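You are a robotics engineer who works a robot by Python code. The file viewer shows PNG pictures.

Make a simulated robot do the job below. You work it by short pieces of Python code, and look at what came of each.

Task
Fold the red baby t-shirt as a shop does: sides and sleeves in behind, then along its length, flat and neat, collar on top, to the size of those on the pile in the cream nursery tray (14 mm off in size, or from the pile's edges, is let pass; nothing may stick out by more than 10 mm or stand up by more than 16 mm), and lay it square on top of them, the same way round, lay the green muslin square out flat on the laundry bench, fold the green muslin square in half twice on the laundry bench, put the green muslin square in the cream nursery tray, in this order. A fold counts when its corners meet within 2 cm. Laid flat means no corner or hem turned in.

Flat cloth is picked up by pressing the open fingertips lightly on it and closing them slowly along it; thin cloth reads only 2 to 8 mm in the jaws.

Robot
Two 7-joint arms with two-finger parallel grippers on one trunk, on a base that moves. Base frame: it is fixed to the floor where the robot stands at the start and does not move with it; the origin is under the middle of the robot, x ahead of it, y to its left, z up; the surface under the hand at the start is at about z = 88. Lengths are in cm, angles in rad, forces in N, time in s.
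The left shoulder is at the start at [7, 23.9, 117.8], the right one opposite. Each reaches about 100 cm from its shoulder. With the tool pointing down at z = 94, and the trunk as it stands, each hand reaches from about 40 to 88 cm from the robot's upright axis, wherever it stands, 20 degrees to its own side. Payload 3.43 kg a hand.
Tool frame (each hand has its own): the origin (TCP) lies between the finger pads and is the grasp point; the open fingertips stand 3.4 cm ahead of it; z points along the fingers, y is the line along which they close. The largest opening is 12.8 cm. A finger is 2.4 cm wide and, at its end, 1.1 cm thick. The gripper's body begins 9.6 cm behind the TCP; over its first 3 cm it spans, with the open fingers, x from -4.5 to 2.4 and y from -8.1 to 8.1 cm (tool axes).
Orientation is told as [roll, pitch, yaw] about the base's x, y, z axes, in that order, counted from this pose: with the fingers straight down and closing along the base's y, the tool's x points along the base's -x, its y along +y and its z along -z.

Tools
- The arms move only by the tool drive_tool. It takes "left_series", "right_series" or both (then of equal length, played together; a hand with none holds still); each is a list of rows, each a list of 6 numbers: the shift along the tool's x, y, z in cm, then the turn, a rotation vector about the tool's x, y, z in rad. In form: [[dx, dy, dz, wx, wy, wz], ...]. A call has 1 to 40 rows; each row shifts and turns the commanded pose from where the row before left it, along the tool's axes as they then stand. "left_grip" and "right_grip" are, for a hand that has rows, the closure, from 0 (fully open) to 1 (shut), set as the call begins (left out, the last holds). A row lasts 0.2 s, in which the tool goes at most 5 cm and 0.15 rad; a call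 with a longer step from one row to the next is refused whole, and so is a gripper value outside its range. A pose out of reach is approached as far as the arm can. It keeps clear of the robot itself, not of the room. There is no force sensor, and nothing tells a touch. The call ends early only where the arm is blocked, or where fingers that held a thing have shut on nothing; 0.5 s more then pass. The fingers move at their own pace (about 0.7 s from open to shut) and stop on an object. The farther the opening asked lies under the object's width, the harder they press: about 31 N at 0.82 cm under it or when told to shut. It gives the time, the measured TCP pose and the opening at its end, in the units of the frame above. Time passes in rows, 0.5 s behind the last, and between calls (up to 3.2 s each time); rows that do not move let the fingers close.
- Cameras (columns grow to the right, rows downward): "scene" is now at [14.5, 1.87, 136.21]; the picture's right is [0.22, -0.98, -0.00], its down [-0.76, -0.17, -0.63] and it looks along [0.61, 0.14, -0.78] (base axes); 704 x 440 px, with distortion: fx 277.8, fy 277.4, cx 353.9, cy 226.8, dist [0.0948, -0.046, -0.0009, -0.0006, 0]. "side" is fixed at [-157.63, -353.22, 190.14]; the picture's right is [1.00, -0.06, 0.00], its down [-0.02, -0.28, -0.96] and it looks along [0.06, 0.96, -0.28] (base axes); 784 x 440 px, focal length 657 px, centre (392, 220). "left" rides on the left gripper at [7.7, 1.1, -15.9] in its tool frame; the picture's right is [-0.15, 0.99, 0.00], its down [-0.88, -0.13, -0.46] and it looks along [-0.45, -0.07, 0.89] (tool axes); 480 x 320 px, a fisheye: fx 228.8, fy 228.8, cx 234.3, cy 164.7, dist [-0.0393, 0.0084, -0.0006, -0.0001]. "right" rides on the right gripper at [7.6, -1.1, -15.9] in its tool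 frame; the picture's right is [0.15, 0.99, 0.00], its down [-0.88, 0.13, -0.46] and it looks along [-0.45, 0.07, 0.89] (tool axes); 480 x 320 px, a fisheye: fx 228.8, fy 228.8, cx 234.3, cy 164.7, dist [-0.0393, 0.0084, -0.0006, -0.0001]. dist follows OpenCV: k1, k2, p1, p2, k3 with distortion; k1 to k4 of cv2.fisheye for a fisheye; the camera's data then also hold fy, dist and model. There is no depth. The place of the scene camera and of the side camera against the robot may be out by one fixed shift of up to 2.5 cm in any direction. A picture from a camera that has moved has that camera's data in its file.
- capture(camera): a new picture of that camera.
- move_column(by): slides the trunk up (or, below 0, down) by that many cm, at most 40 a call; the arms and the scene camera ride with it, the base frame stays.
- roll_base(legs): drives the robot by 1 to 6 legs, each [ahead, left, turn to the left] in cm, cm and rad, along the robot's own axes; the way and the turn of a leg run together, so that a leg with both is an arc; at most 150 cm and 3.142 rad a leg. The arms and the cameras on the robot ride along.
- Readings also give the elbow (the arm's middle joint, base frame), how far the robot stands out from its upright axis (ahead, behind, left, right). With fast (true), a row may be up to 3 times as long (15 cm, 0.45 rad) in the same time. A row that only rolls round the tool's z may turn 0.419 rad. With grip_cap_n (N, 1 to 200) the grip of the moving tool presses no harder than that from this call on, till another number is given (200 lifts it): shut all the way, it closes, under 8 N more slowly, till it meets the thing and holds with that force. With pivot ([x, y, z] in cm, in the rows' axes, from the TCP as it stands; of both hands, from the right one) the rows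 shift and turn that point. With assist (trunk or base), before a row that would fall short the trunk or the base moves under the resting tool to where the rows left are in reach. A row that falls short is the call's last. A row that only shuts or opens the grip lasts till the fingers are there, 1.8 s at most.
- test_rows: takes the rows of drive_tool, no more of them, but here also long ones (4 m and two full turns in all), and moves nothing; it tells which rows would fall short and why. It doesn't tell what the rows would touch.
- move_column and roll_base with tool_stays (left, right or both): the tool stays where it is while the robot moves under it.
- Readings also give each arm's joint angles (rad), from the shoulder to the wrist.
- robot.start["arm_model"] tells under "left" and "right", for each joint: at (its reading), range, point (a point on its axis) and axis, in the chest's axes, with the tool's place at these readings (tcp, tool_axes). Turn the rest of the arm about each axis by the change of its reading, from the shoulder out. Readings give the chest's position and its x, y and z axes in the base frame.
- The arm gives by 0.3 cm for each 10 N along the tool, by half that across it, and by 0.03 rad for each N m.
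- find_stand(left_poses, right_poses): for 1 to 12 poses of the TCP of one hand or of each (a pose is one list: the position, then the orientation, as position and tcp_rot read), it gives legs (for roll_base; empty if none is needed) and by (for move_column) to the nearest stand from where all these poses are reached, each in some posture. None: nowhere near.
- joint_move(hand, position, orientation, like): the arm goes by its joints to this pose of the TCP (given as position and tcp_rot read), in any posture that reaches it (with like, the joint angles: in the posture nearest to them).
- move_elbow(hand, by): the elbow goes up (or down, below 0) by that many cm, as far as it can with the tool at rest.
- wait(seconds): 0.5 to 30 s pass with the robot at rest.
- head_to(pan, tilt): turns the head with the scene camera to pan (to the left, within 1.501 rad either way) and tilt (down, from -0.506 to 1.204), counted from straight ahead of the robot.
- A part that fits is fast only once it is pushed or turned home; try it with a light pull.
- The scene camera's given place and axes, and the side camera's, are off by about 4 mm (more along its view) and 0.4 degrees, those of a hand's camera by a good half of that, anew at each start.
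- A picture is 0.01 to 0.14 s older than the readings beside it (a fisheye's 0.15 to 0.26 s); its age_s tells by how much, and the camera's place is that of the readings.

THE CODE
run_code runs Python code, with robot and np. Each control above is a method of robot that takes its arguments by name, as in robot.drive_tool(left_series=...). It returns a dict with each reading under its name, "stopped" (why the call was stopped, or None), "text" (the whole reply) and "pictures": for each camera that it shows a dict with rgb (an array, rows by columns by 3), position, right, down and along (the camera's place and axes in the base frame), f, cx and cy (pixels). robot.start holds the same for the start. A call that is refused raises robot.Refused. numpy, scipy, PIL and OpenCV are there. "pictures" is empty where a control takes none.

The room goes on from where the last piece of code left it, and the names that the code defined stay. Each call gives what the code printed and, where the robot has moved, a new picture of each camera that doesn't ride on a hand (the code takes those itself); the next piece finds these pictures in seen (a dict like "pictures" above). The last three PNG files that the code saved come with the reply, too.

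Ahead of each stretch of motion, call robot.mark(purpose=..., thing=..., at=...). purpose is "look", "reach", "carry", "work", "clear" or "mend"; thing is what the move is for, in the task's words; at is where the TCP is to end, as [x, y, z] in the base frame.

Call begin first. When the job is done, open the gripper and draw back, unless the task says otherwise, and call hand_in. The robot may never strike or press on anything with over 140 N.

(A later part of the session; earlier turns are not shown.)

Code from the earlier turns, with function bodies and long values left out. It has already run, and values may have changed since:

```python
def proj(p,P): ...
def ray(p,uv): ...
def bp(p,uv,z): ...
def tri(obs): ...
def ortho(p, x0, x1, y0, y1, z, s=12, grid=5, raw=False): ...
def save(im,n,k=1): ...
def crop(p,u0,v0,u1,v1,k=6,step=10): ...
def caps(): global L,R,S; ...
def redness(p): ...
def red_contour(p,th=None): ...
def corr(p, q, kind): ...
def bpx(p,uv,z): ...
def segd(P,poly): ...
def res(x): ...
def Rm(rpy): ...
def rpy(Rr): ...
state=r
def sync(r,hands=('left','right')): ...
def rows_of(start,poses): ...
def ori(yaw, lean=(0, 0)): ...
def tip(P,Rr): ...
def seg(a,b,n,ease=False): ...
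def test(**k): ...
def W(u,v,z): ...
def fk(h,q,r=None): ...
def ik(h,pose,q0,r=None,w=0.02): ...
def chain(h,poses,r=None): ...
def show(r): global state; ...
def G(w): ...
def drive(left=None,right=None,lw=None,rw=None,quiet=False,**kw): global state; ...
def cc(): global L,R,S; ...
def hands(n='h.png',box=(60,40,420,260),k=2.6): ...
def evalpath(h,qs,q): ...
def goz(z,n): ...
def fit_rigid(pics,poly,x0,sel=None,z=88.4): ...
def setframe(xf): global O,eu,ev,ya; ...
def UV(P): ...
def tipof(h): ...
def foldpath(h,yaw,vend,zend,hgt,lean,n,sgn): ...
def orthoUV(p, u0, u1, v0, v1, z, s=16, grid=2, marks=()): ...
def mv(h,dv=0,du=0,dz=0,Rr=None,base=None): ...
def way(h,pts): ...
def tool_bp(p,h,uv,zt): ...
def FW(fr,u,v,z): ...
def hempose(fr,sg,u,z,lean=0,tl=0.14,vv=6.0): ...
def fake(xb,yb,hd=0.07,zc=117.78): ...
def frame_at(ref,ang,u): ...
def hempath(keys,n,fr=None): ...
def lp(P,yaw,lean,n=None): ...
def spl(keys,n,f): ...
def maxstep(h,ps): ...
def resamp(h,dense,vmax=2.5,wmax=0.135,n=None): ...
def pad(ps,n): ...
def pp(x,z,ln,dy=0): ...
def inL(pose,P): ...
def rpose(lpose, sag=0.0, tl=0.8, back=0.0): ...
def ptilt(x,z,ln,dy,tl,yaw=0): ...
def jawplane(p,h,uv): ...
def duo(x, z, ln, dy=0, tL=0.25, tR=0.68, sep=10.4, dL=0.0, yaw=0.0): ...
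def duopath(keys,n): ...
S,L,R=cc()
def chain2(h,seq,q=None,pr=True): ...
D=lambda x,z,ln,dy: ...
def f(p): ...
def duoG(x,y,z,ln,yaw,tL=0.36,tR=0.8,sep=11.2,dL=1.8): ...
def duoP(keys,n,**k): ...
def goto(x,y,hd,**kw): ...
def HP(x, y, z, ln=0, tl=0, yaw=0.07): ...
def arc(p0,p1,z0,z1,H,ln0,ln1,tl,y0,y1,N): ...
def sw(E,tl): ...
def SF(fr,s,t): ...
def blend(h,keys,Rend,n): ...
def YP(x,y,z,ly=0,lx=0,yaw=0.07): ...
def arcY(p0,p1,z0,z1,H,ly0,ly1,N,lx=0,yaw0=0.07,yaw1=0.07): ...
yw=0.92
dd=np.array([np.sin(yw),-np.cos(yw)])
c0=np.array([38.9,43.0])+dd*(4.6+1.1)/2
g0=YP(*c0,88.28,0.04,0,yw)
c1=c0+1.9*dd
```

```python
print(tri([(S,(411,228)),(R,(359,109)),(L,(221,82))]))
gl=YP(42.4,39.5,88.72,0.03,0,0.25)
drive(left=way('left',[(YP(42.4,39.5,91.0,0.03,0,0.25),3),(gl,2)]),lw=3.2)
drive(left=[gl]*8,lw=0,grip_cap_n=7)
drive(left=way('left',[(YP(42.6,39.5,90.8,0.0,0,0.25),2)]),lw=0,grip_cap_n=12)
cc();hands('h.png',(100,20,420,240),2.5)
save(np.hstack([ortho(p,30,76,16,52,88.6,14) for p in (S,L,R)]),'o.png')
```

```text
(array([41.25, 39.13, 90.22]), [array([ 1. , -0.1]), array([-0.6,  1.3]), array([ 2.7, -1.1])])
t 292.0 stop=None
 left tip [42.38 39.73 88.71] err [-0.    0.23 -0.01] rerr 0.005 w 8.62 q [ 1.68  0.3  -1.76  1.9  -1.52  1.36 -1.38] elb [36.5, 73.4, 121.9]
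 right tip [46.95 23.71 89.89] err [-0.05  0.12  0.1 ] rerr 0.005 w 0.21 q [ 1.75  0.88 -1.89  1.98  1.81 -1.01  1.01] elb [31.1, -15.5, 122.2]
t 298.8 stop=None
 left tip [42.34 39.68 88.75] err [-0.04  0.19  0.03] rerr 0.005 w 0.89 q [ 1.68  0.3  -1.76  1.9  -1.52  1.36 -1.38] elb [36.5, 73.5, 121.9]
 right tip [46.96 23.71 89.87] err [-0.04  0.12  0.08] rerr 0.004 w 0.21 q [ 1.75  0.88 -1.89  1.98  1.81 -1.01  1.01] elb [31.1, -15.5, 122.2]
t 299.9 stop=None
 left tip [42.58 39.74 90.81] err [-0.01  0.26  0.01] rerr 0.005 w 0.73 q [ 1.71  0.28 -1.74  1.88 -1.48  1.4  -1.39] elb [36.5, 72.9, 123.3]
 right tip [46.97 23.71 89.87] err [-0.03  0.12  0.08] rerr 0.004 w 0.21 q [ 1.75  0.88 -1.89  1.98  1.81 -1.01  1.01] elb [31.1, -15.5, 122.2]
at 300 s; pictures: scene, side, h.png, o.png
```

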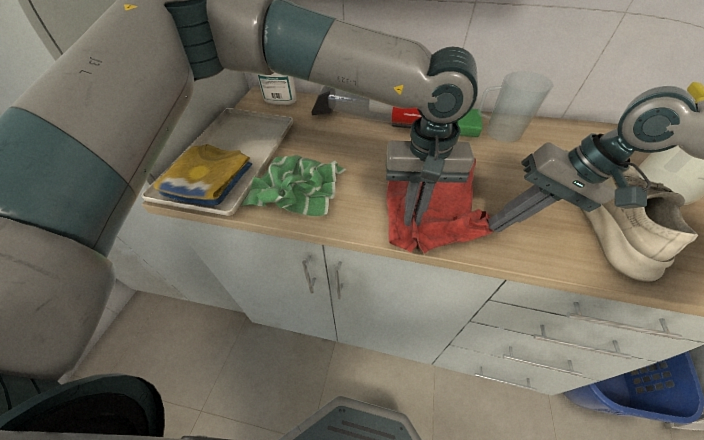

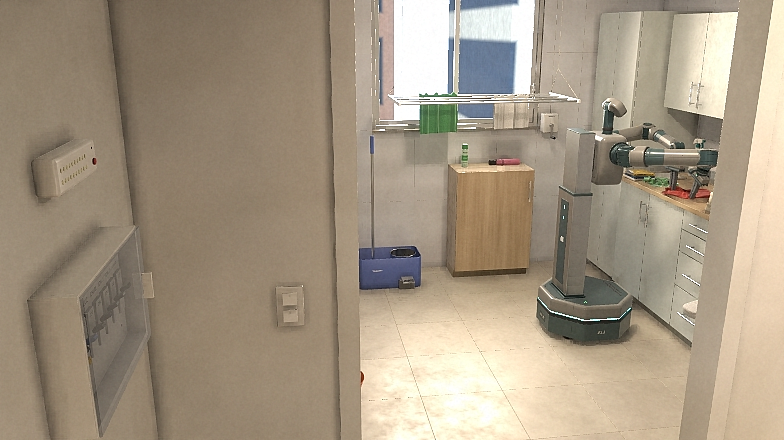

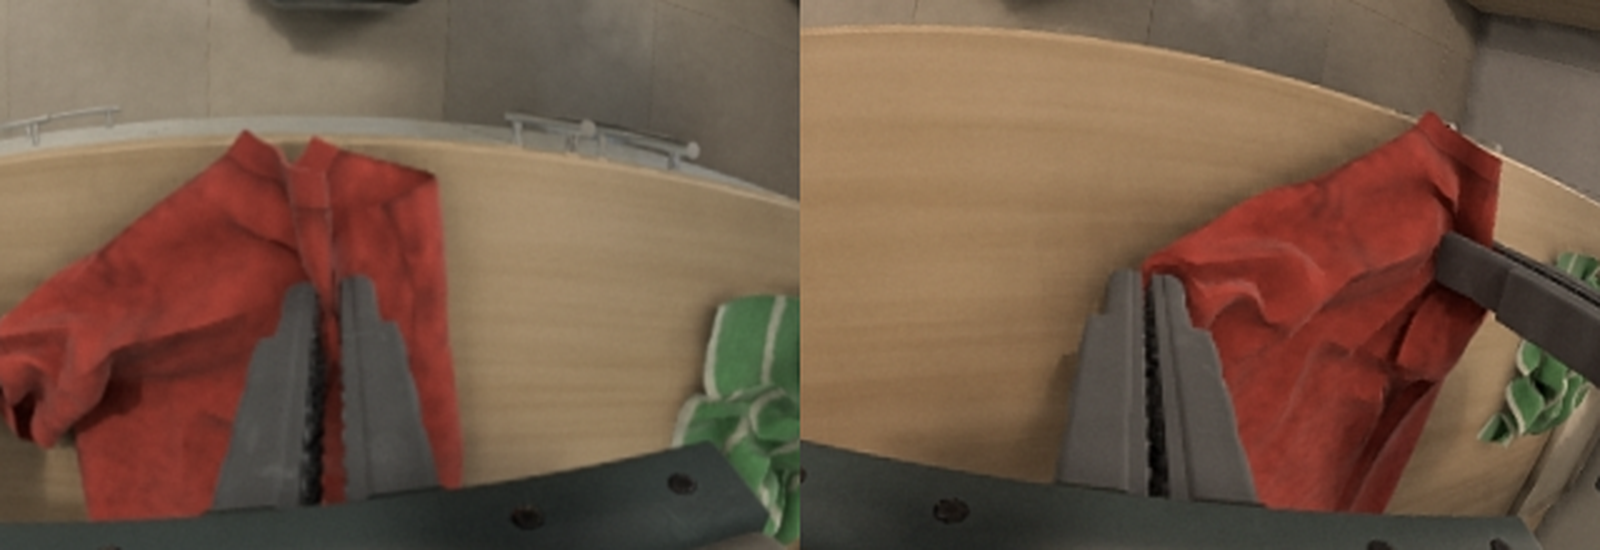

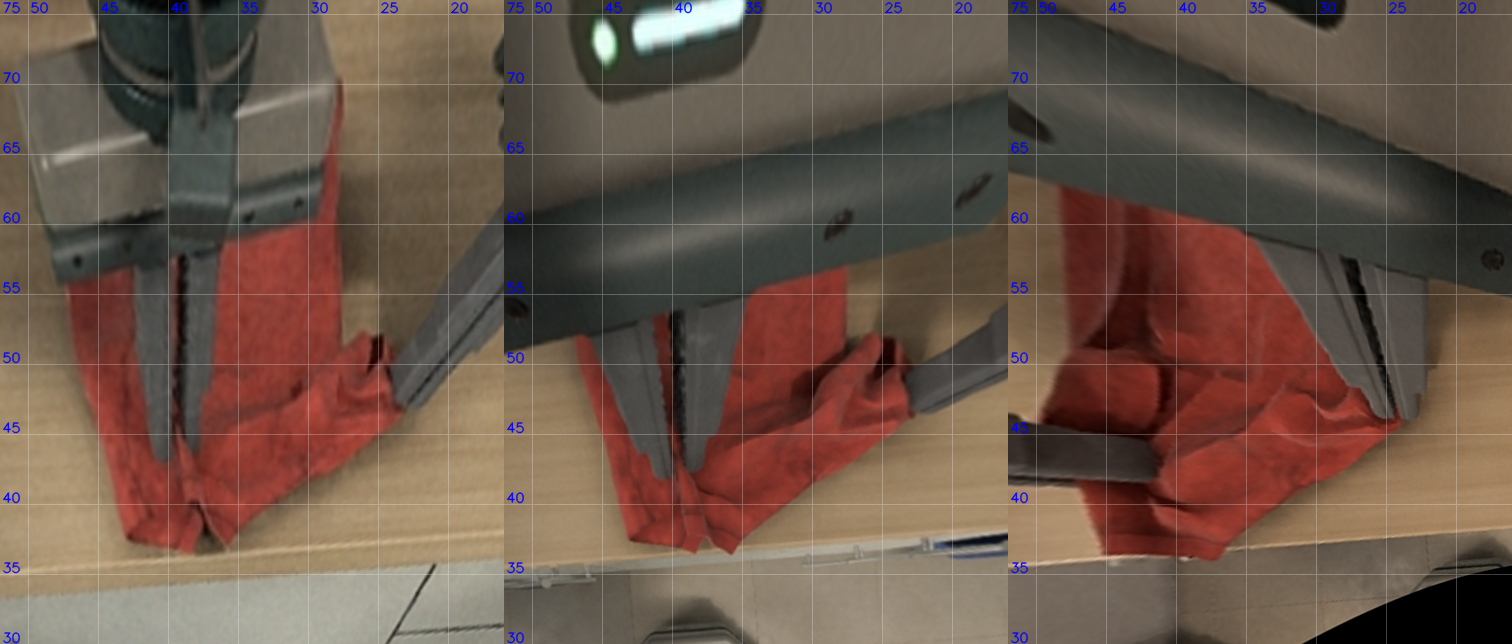

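```python
gl=YP(43.0,36.3,88.33,-0.03,0,0.25)
robot.mark(purpose='mend',thing='red baby t-shirt',at=[float(v) for v in gl[0]])
drive(left=way('left',[(YP(43.0,36.3,89.6,-0.03,0,0.25),3),(gl,2)]),right=way('right',[(YP(47.6,19.5,89.6,-0.12),5)]),quiet=True)
drive(left=[gl]*2,right=way('right',[(YP(47.8,18.6,89.3,-0.1),2)]),lw=9.0,quiet=True)
drive(left=way('left',[(YP(43.0,36.3,90.5,0,0,0.25),1),(YP(45,36,94.5,0,0,0.6),3)]))
cc();hands('h.png',(60,20,420,240),2.2)
save(np.hstack([ortho(p,30,76,14,52,88.6,14) for p in (S,L,R)]),'o.png')
```

```text
t 304.1 stop=None
 left tip [44.96 36.25 94.51] err [-0.02  0.25  0.01] rerr 0.006 w 8.97 q [ 1.77  0.19 -1.72  1.74 -1.39  1.43 -1.1 ] elb [37.0, 69.1, 125.8]
 right tip [47.74 18.74 89.43] err [-0.07  0.14  0.13] rerr 0.006 w 0.21 q [ 1.83  0.8  -1.97  1.98  1.7  -1.22  1.12] elb [32.6, -13.1, 125.0]
at 304 s; pictures: scene, side, h.png, o.png
```

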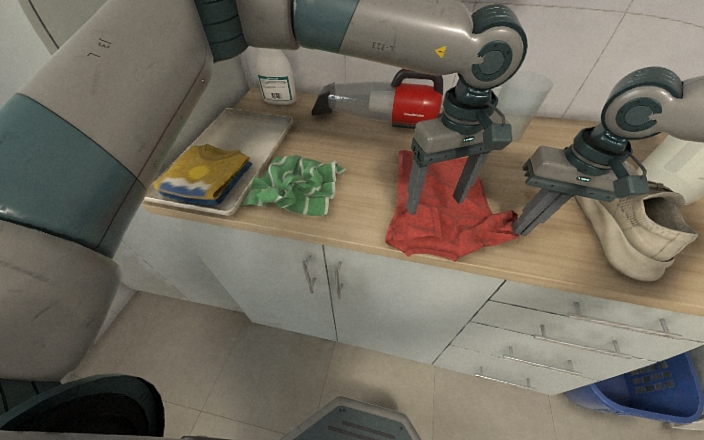

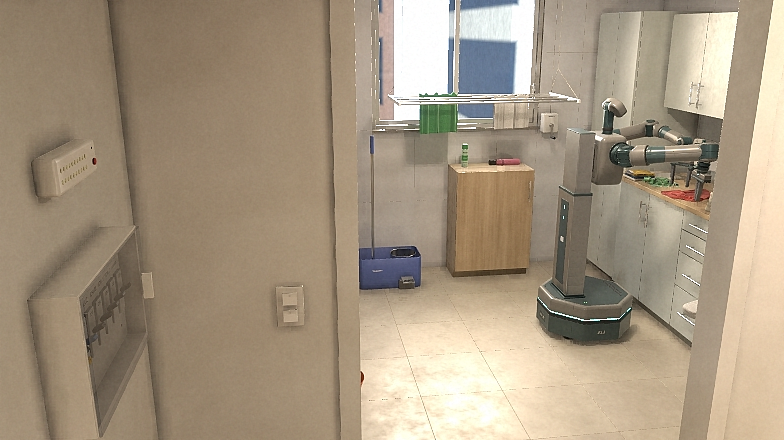

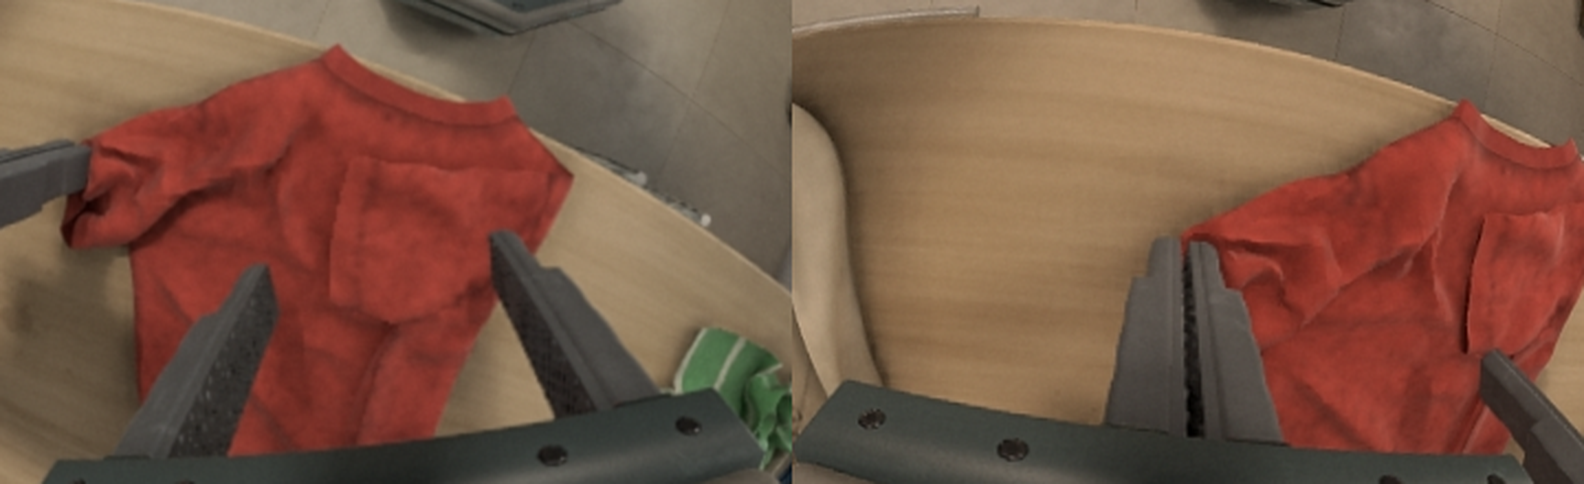

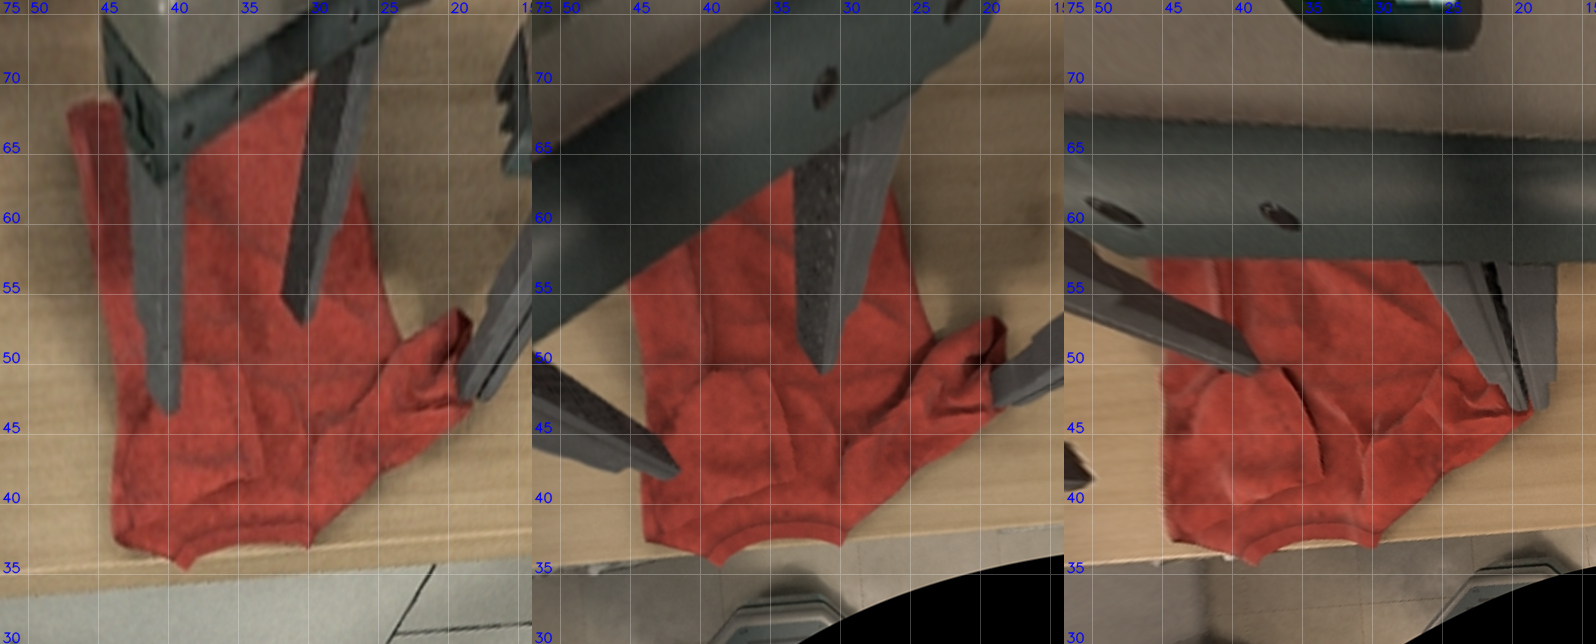

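```python
drive(left=way('left',[(YP(42.95,34.6,90.6,-0.04,0,0.26),4)]),lw=3.0,grip_cap_n=14)
cc();save(crop(L,170,60,300,190,7),'a1.png');save(crop(R,300,50,420,190,7),'a2.png')
print(bp(L,[(200,120)],88.6))
save(np.hstack([ortho(p,34,54,26,46,88.6,30,grid=2) for p in (S,L,R)]),'o.png')
```

```text
t 305.5 stop=None
 left tip [42.91 34.85 90.57] err [-0.03  0.25 -0.03] rerr 0.003 w 6.53 q [ 1.71  0.14 -1.74  1.76 -1.45  1.43 -1.36] elb [37.8, 66.9, 123.4]
 right tip [47.73 18.72 89.42] err [-0.08  0.12  0.12] rerr 0.004 w 0.21 q [ 1.83  0.8  -1.97  1.98  1.7  -1.22  1.12] elb [32.6, -13.1, 125.0]
[[41.44 31.5  88.6 ]]
at 307 s; pictures: scene, side, a1.png, a2.png, o.png
```

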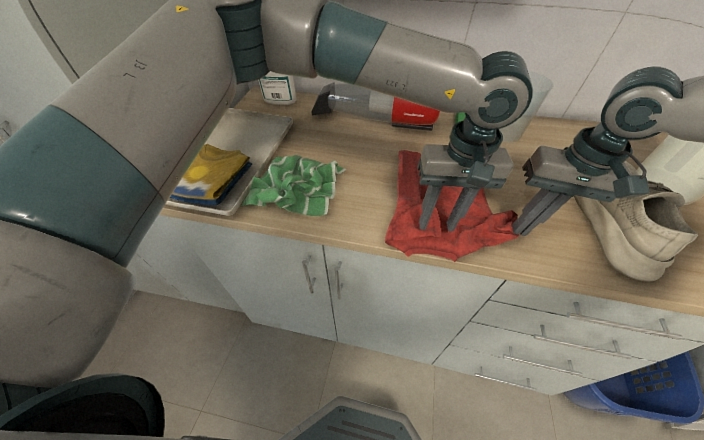

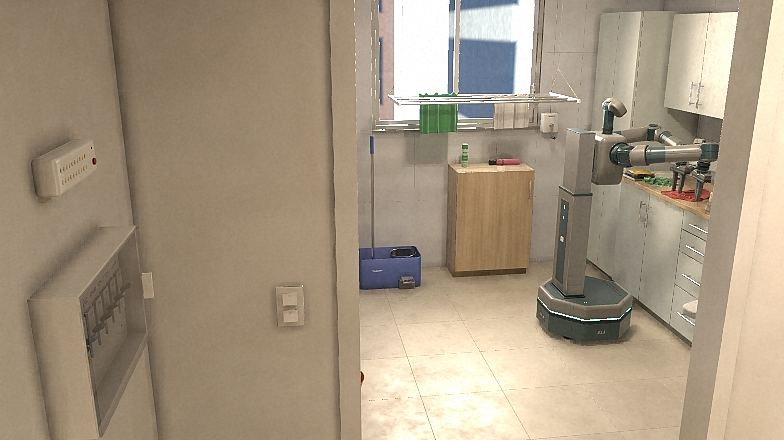

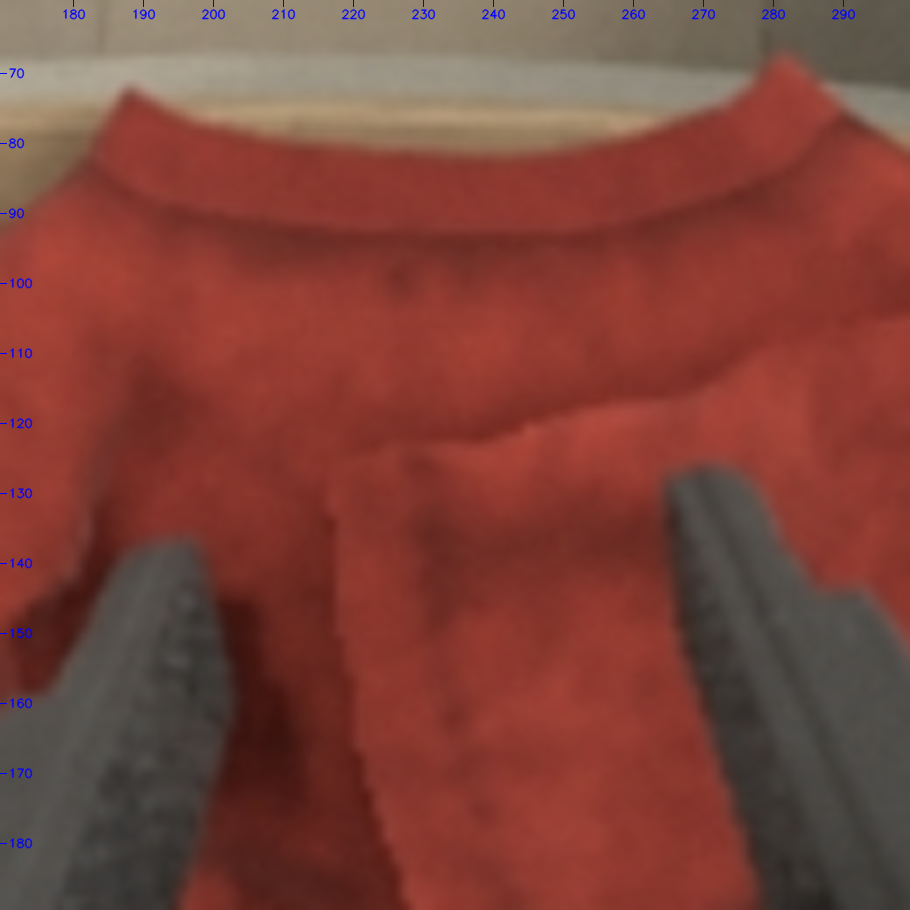

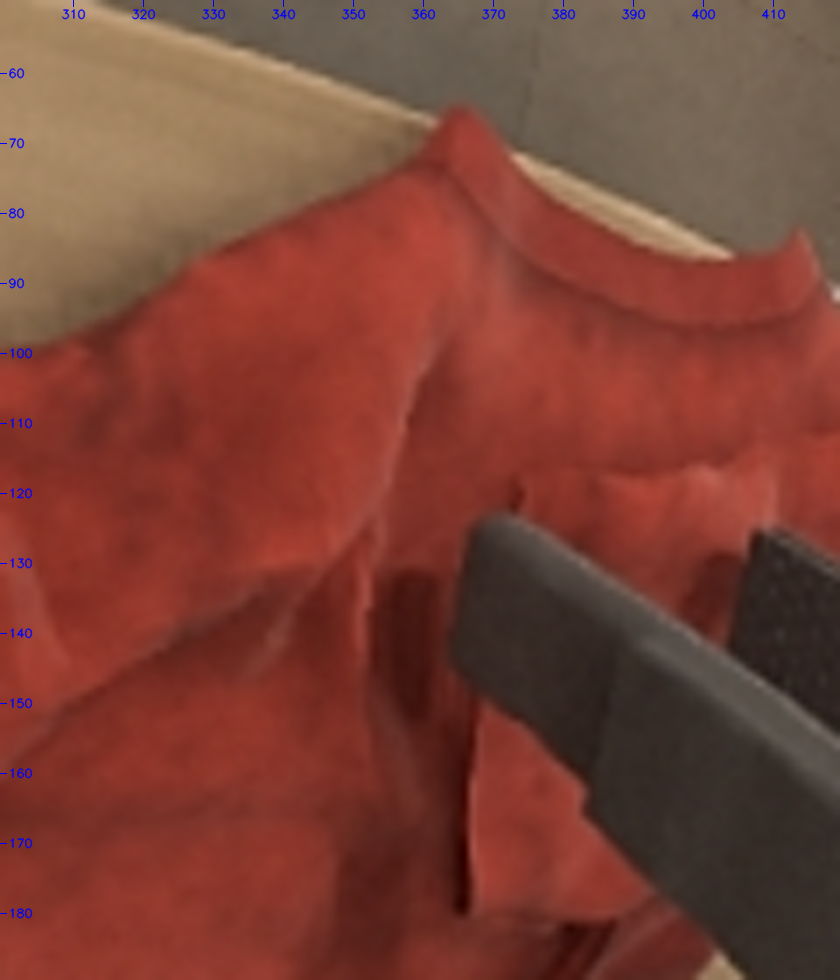

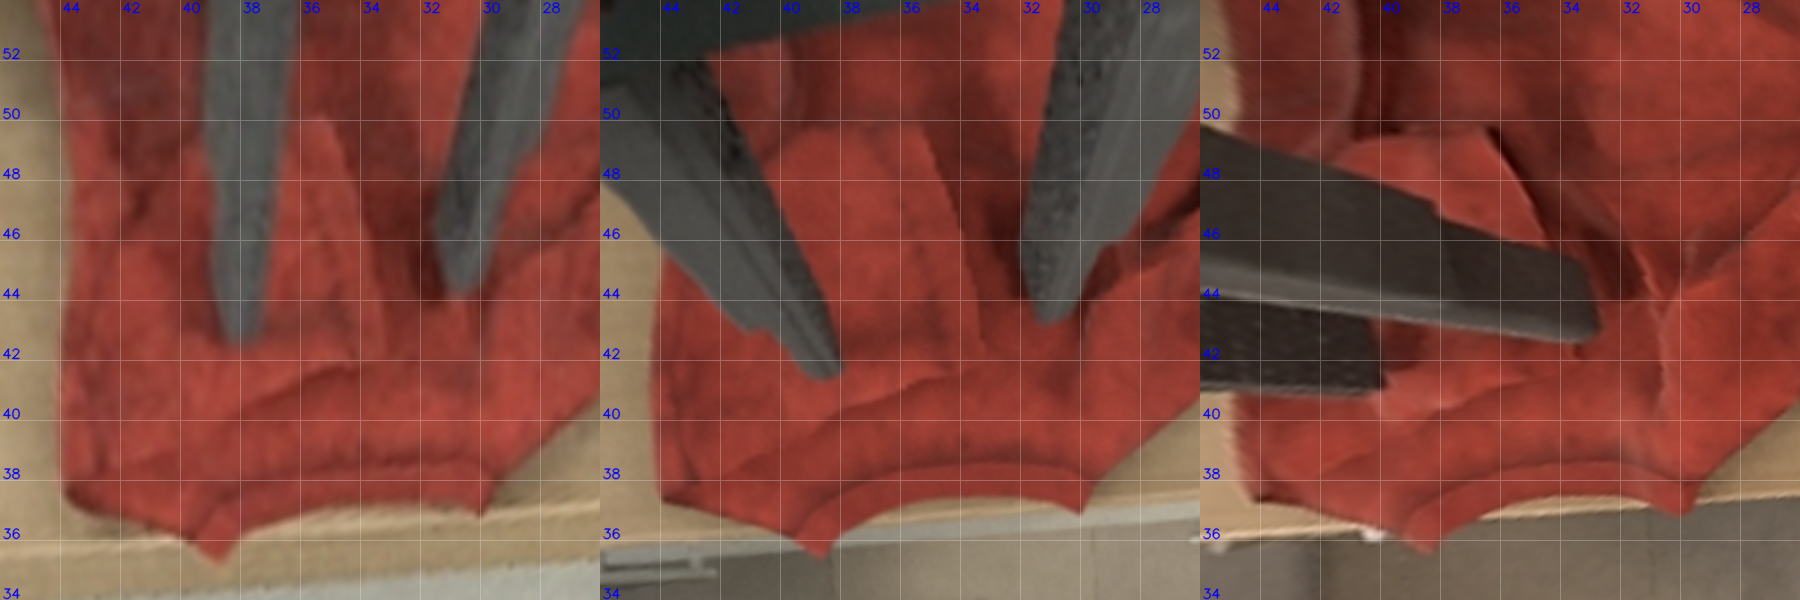

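```python
gl=YP(43.4,34.55,88.56,-0.045,0,0.24)
drive(left=way('left',[(YP(43.4,34.55,89.6,-0.045,0,0.24),2)]),lw=3.0,grip_cap_n=200)
assert state['left_gripper_width']<3.3
drive(left=way('left',[(gl,2)]))
drive(left=[gl]*8,lw=0,grip_cap_n=7)
drive(left=way('left',[(YP(43.5,34.55,90.6,0.0,0,0.24),2)]),lw=0,grip_cap_n=12)
cc();hands('h.png',(100,20,420,240),2.5)
save(np.hstack([ortho(p,30,76,14,52,88.6,14) for p in (S,L,R)]),'o.png')
```

```text
t 308.0 stop=None
 left tip [43.42 34.79 89.62] err [0.02 0.24 0.02] rerr 0.002 w 2.97 q [ 1.7   0.13 -1.75  1.74 -1.47  1.43 -1.39] elb [37.9, 66.6, 122.7]
 right tip [47.73 18.73 89.42] err [-0.08  0.13  0.12] rerr 0.004 w 0.21 q [ 1.83  0.8  -1.97  1.98  1.7  -1.22  1.12] elb [32.6, -13.1, 125.0]
t 308.9 stop=None
 left tip [43.36 34.75 88.59] err [-0.04  0.2   0.03] rerr 0.002 w 2.97 q [ 1.68  0.13 -1.76  1.74 -1.48  1.42 -1.39] elb [38.0, 66.5, 122.0]
 right tip [47.73 18.73 89.42] err [-0.08  0.13  0.12] rerr 0.004 w 0.21 q [ 1.83  0.8  -1.97  1.98  1.7  -1.22  1.12] elb [32.6, -13.1, 125.0]
t 312.3 stop=None
 left tip [43.35 34.81 88.55] err [-0.04  0.28 -0.01] rerr 0.007 w 0.43 q [ 1.68  0.14 -1.76  1.74 -1.48  1.42 -1.39] elb [38.0, 66.7, 121.9]
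 right tip [47.73 18.73 89.42] err [-0.08  0.13  0.12] rerr 0.004 w 0.21 q [ 1.83  0.8  -1.97  1.98  1.7  -1.22  1.12] elb [32.6, -13.1, 125.0]
t 313.6 stop=None
 left tip [43.49 34.82 90.65] err [0.   0.28 0.05] rerr 0.005 w 0.42 q [ 1.7   0.17 -1.73  1.77 -1.48  1.41 -1.39] elb [37.7, 68.0, 122.9]
 right tip [47.73 18.73 89.42] err [-0.08  0.13  0.12] rerr 0.004 w 0.21 q [ 1.83  0.8  -1.97  1.98  1.7  -1.22  1.12] elb [32.6, -13.1, 125.0]
at 314 s; pictures: scene, side, h.png, o.png
```

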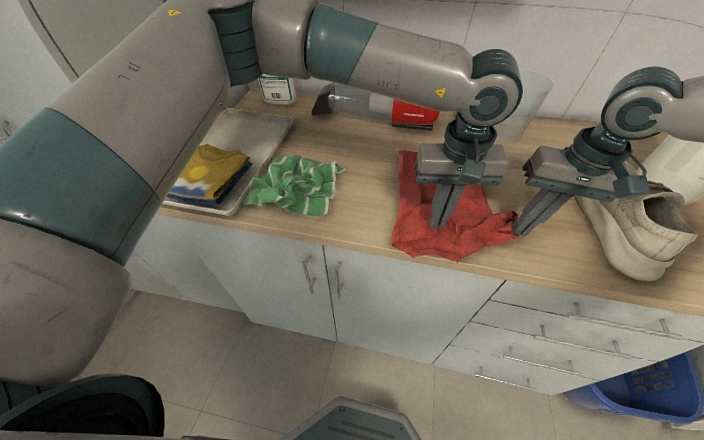

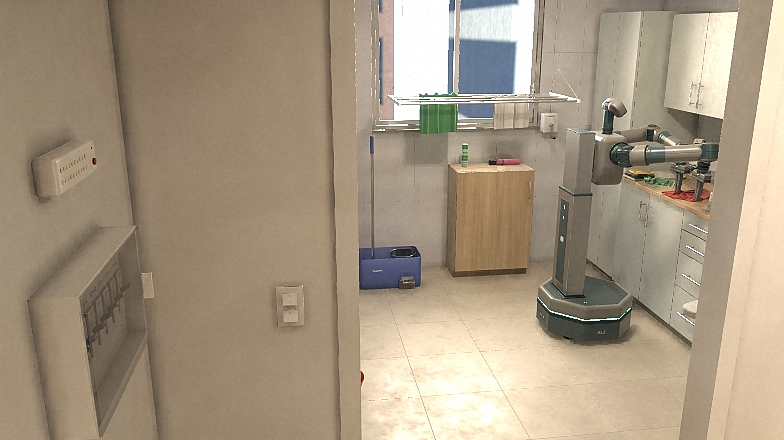

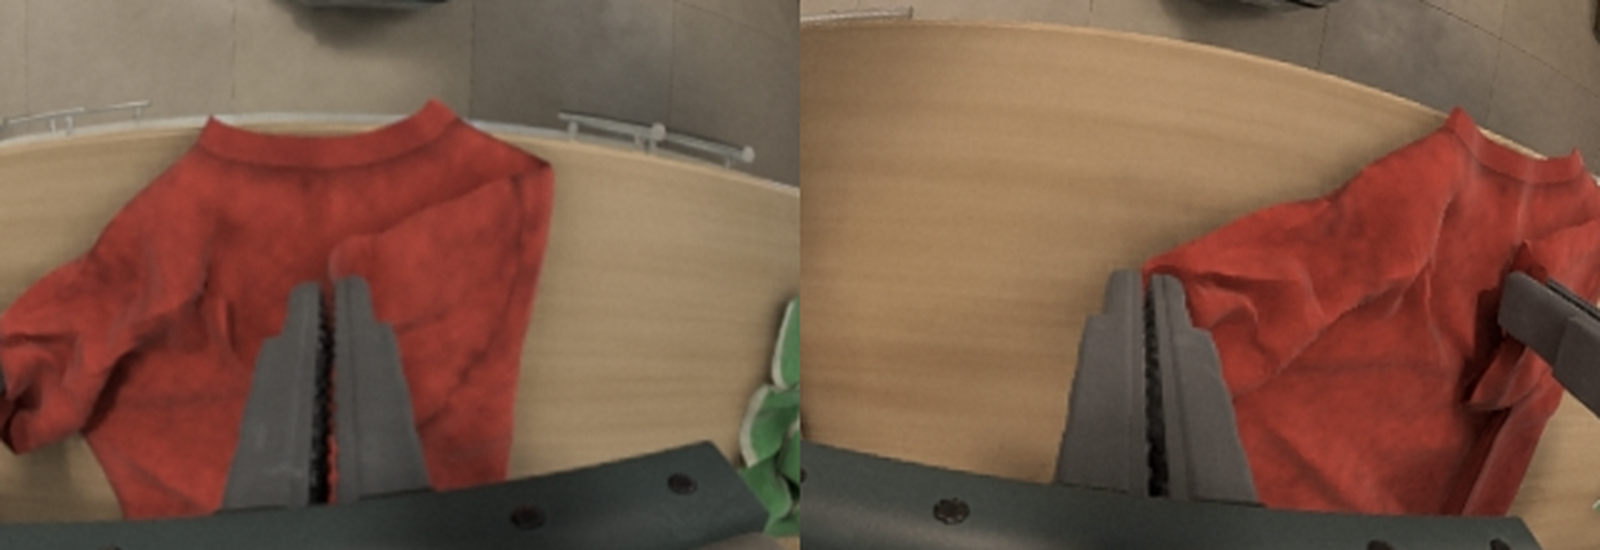

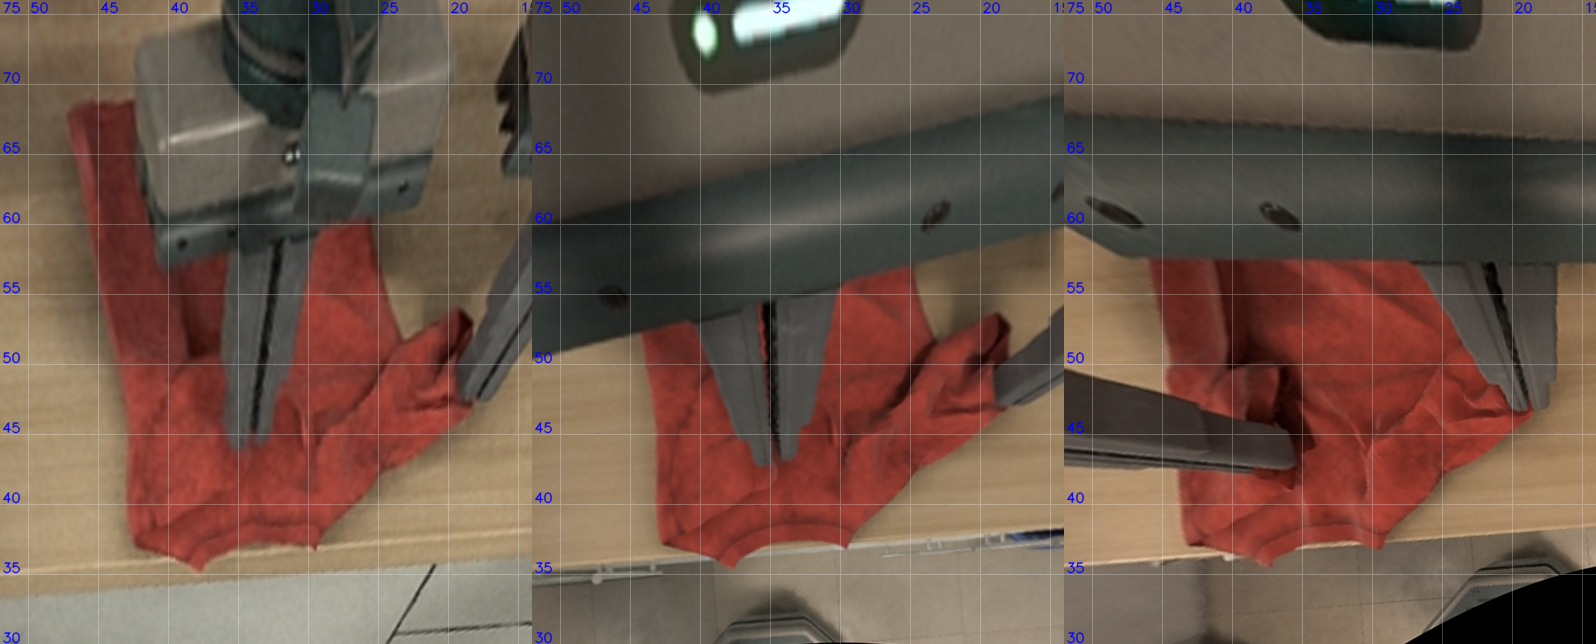

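```python
l=way('left',[(YP(45.0,34.8,91.8,0,0,0.42),2),(YP(46.3,33.7,89.8,0,0,0.6),3)])
r=way('right',[(YP(47.8,18.6,89.5,-0.24),2)]);r=pad(r,5)
t=test(left=l,right=r)
if 'every row' in t['text']:
    drive(left=l,right=r)
cc();hands('h.png',(100,20,420,240),2.5)
save(np.hstack([ortho(p,30,76,14,52,88.6,14) for p in (S,L,R)]),'o.png')
```

```text
every row is in reach
t 315.1 stop=None
 left tip [46.34 34.   89.76] err [ 0.05  0.32 -0.04] rerr 0.006 w 0.40 q [ 1.68  0.14 -1.74  1.66 -1.47  1.4  -1.12] elb [38.0, 66.7, 122.2]
 right tip [47.77 18.7  89.62] err [-0.02  0.11  0.12] rerr 0.004 w 0.21 q [ 1.79  0.88 -1.92  1.96  1.76 -1.14  1.01] elb [30.6, -15.8, 123.3]
at 315 s; pictures: scene, side, h.png, o.png
```

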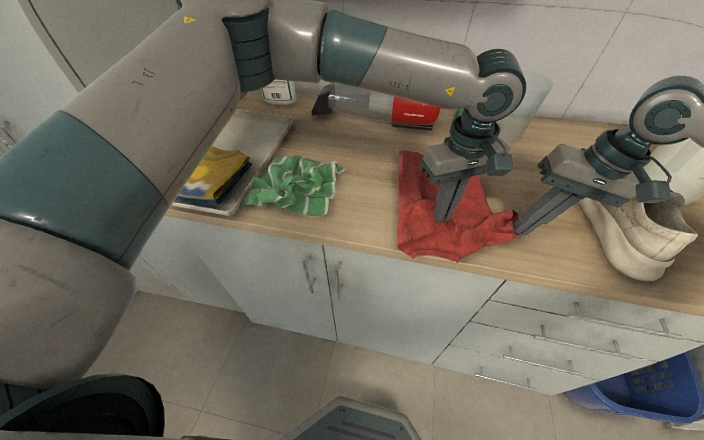

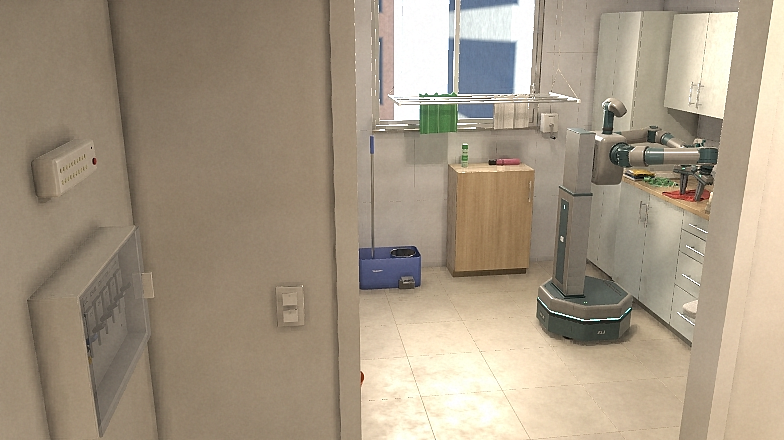

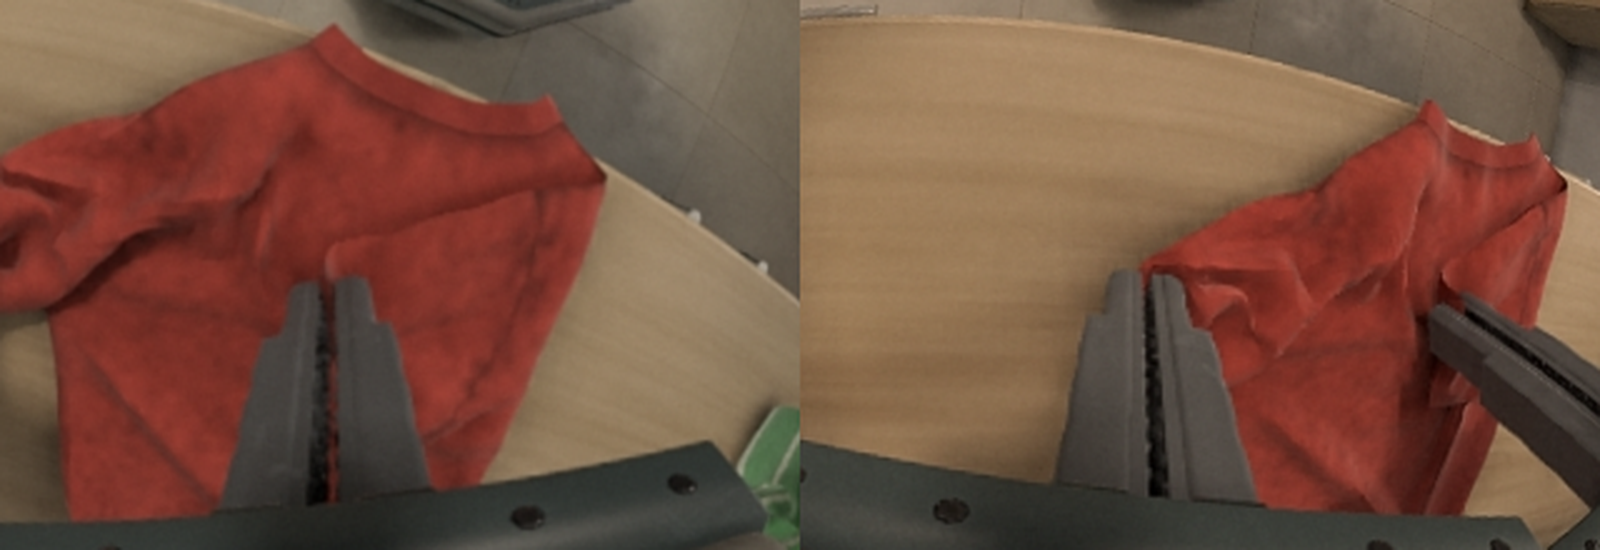

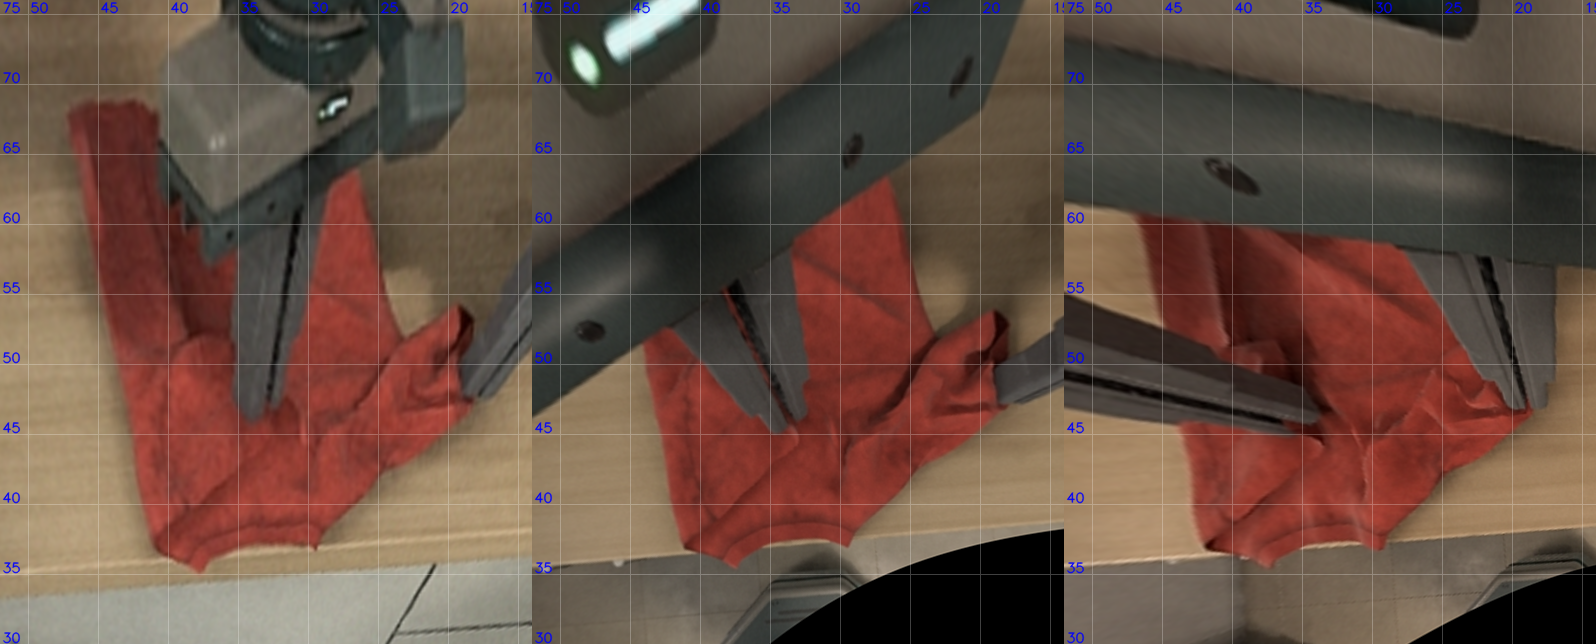

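```python
d6=np.array([np.sin(0.6),-np.cos(0.6)]);p=np.array([46.3,33.7])
drive(left=way('left',[(YP(*p,89.3,0.05,0,0.6),1)]),lw=1.6,quiet=True)
l=way('left',[(YP(*(p+3.2*d6),89.05,0.18,0,0.6),3),(YP(*(p+3.4*d6),91.5,0.2,0,0.6),1)])
l+=spl([[*(p+3.4*d6),91.5,0.2,0.0,0.6],[54,32,96,0.15,0.03,0.45],[62,31,96.5,0.1,0.08,0.28],[67,30,94.5,0.05,0.12,0.19]],7,lambda q:YP(*q))
t=test(left=l)
if 'every row' in t['text']:
    robot.mark(purpose='mend',thing='red baby t-shirt',at=[float(v) for v in l[-1][0]])
    drive(left=l)
cc();hands('h.png',(60,0,420,240),2.2)
save(np.hstack([ortho(p_,30,76,14,52,88.6,14) for p_ in (S,L,R)]),'o.png')
```

```text
every row is in reach
t 319.6 stop=None
 left tip [67.05 30.27 94.45] err [ 0.05  0.27 -0.05] rerr 0.002 w 1.60 q [ 1.67 -0.17 -1.69  0.74 -1.48  1.44 -2.12] elb [37.8, 53.7, 121.6]
 right tip [47.76 18.7  89.61] err [-0.03  0.11  0.11] rerr 0.006 w 0.21 q [ 1.82  0.88 -1.95  1.96  1.77 -1.13  1.01] elb [30.6, -15.7, 123.8]
at 320 s; pictures: scene, side, h.png, o.png
```

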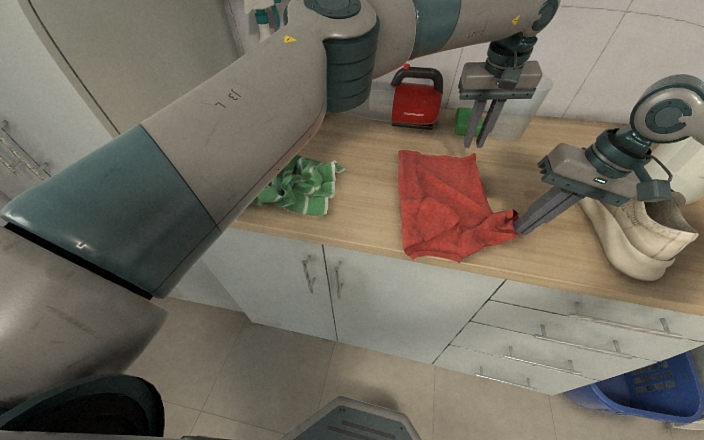

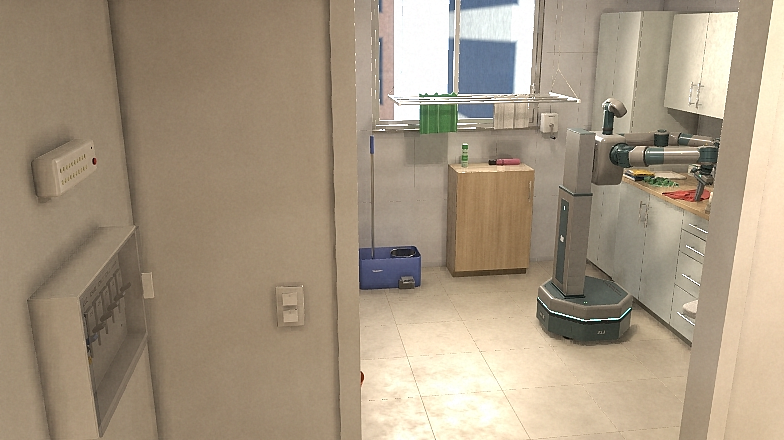

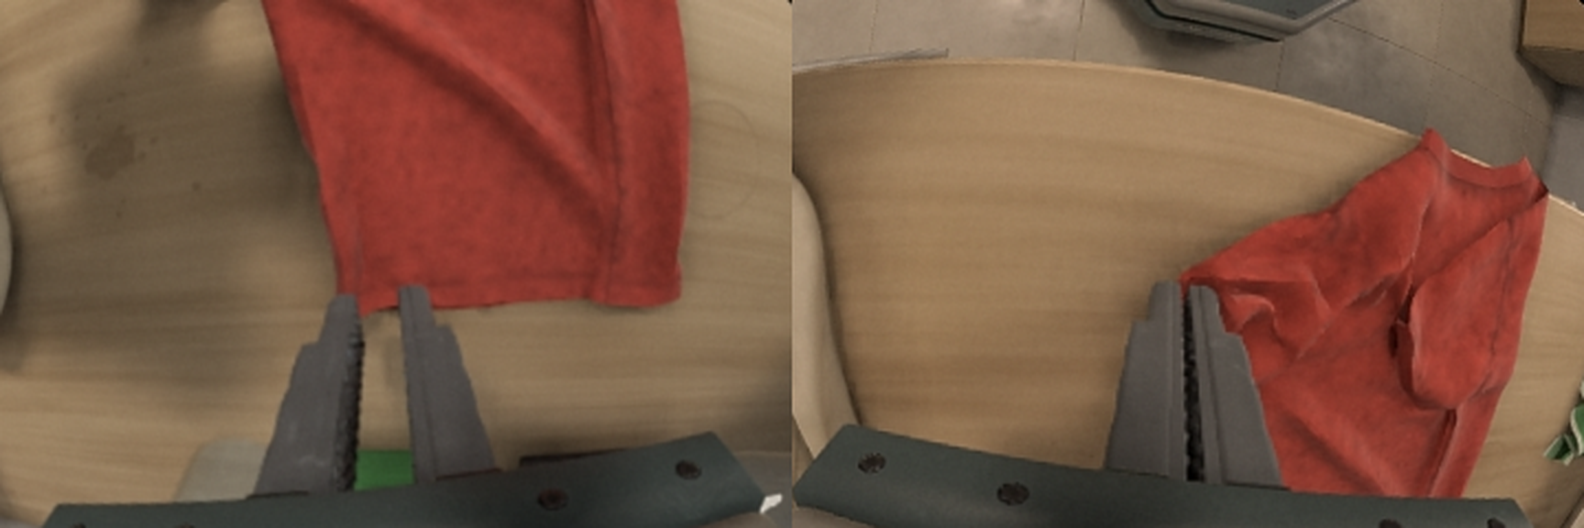

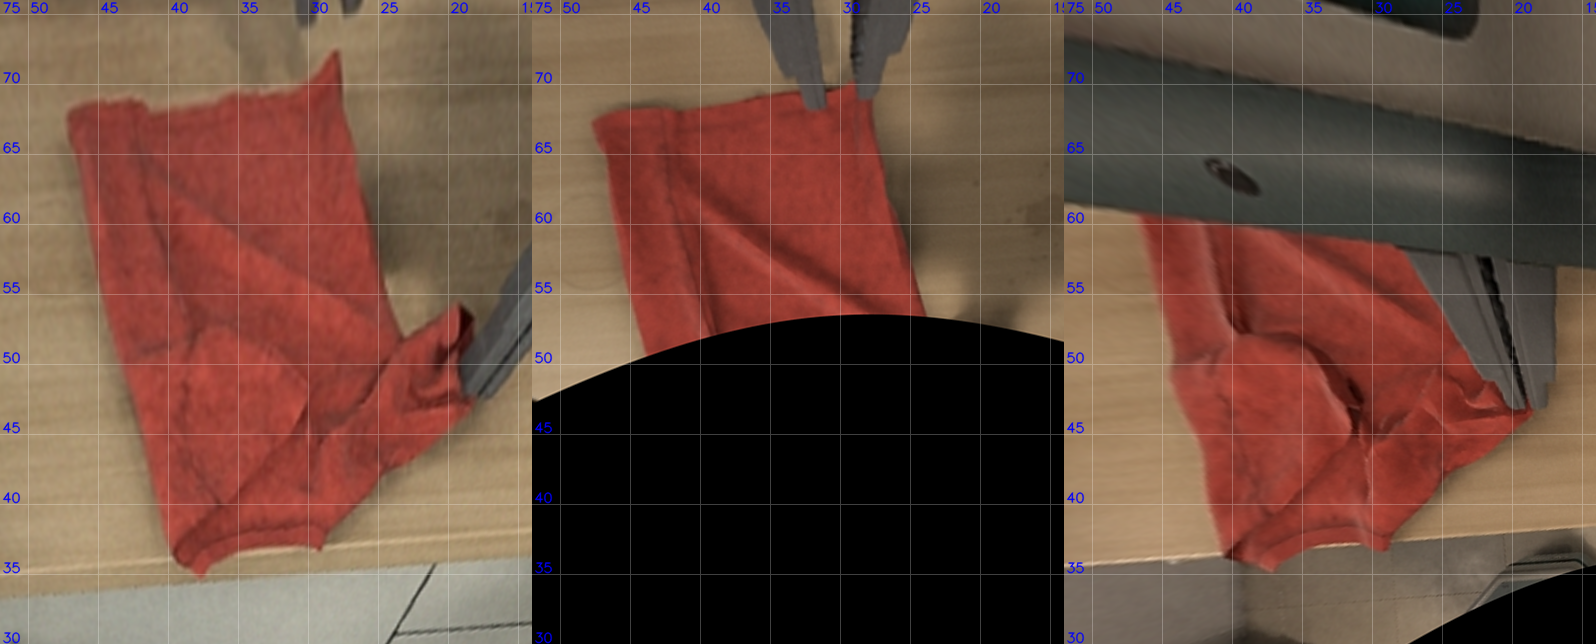

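```python
save(crop(R,300,50,410,200,7),'a2.png');save(crop(S,395,175,500,268,10),'a3.png')
```

```text
at 320 s; pictures: a2.png, a3.png
```

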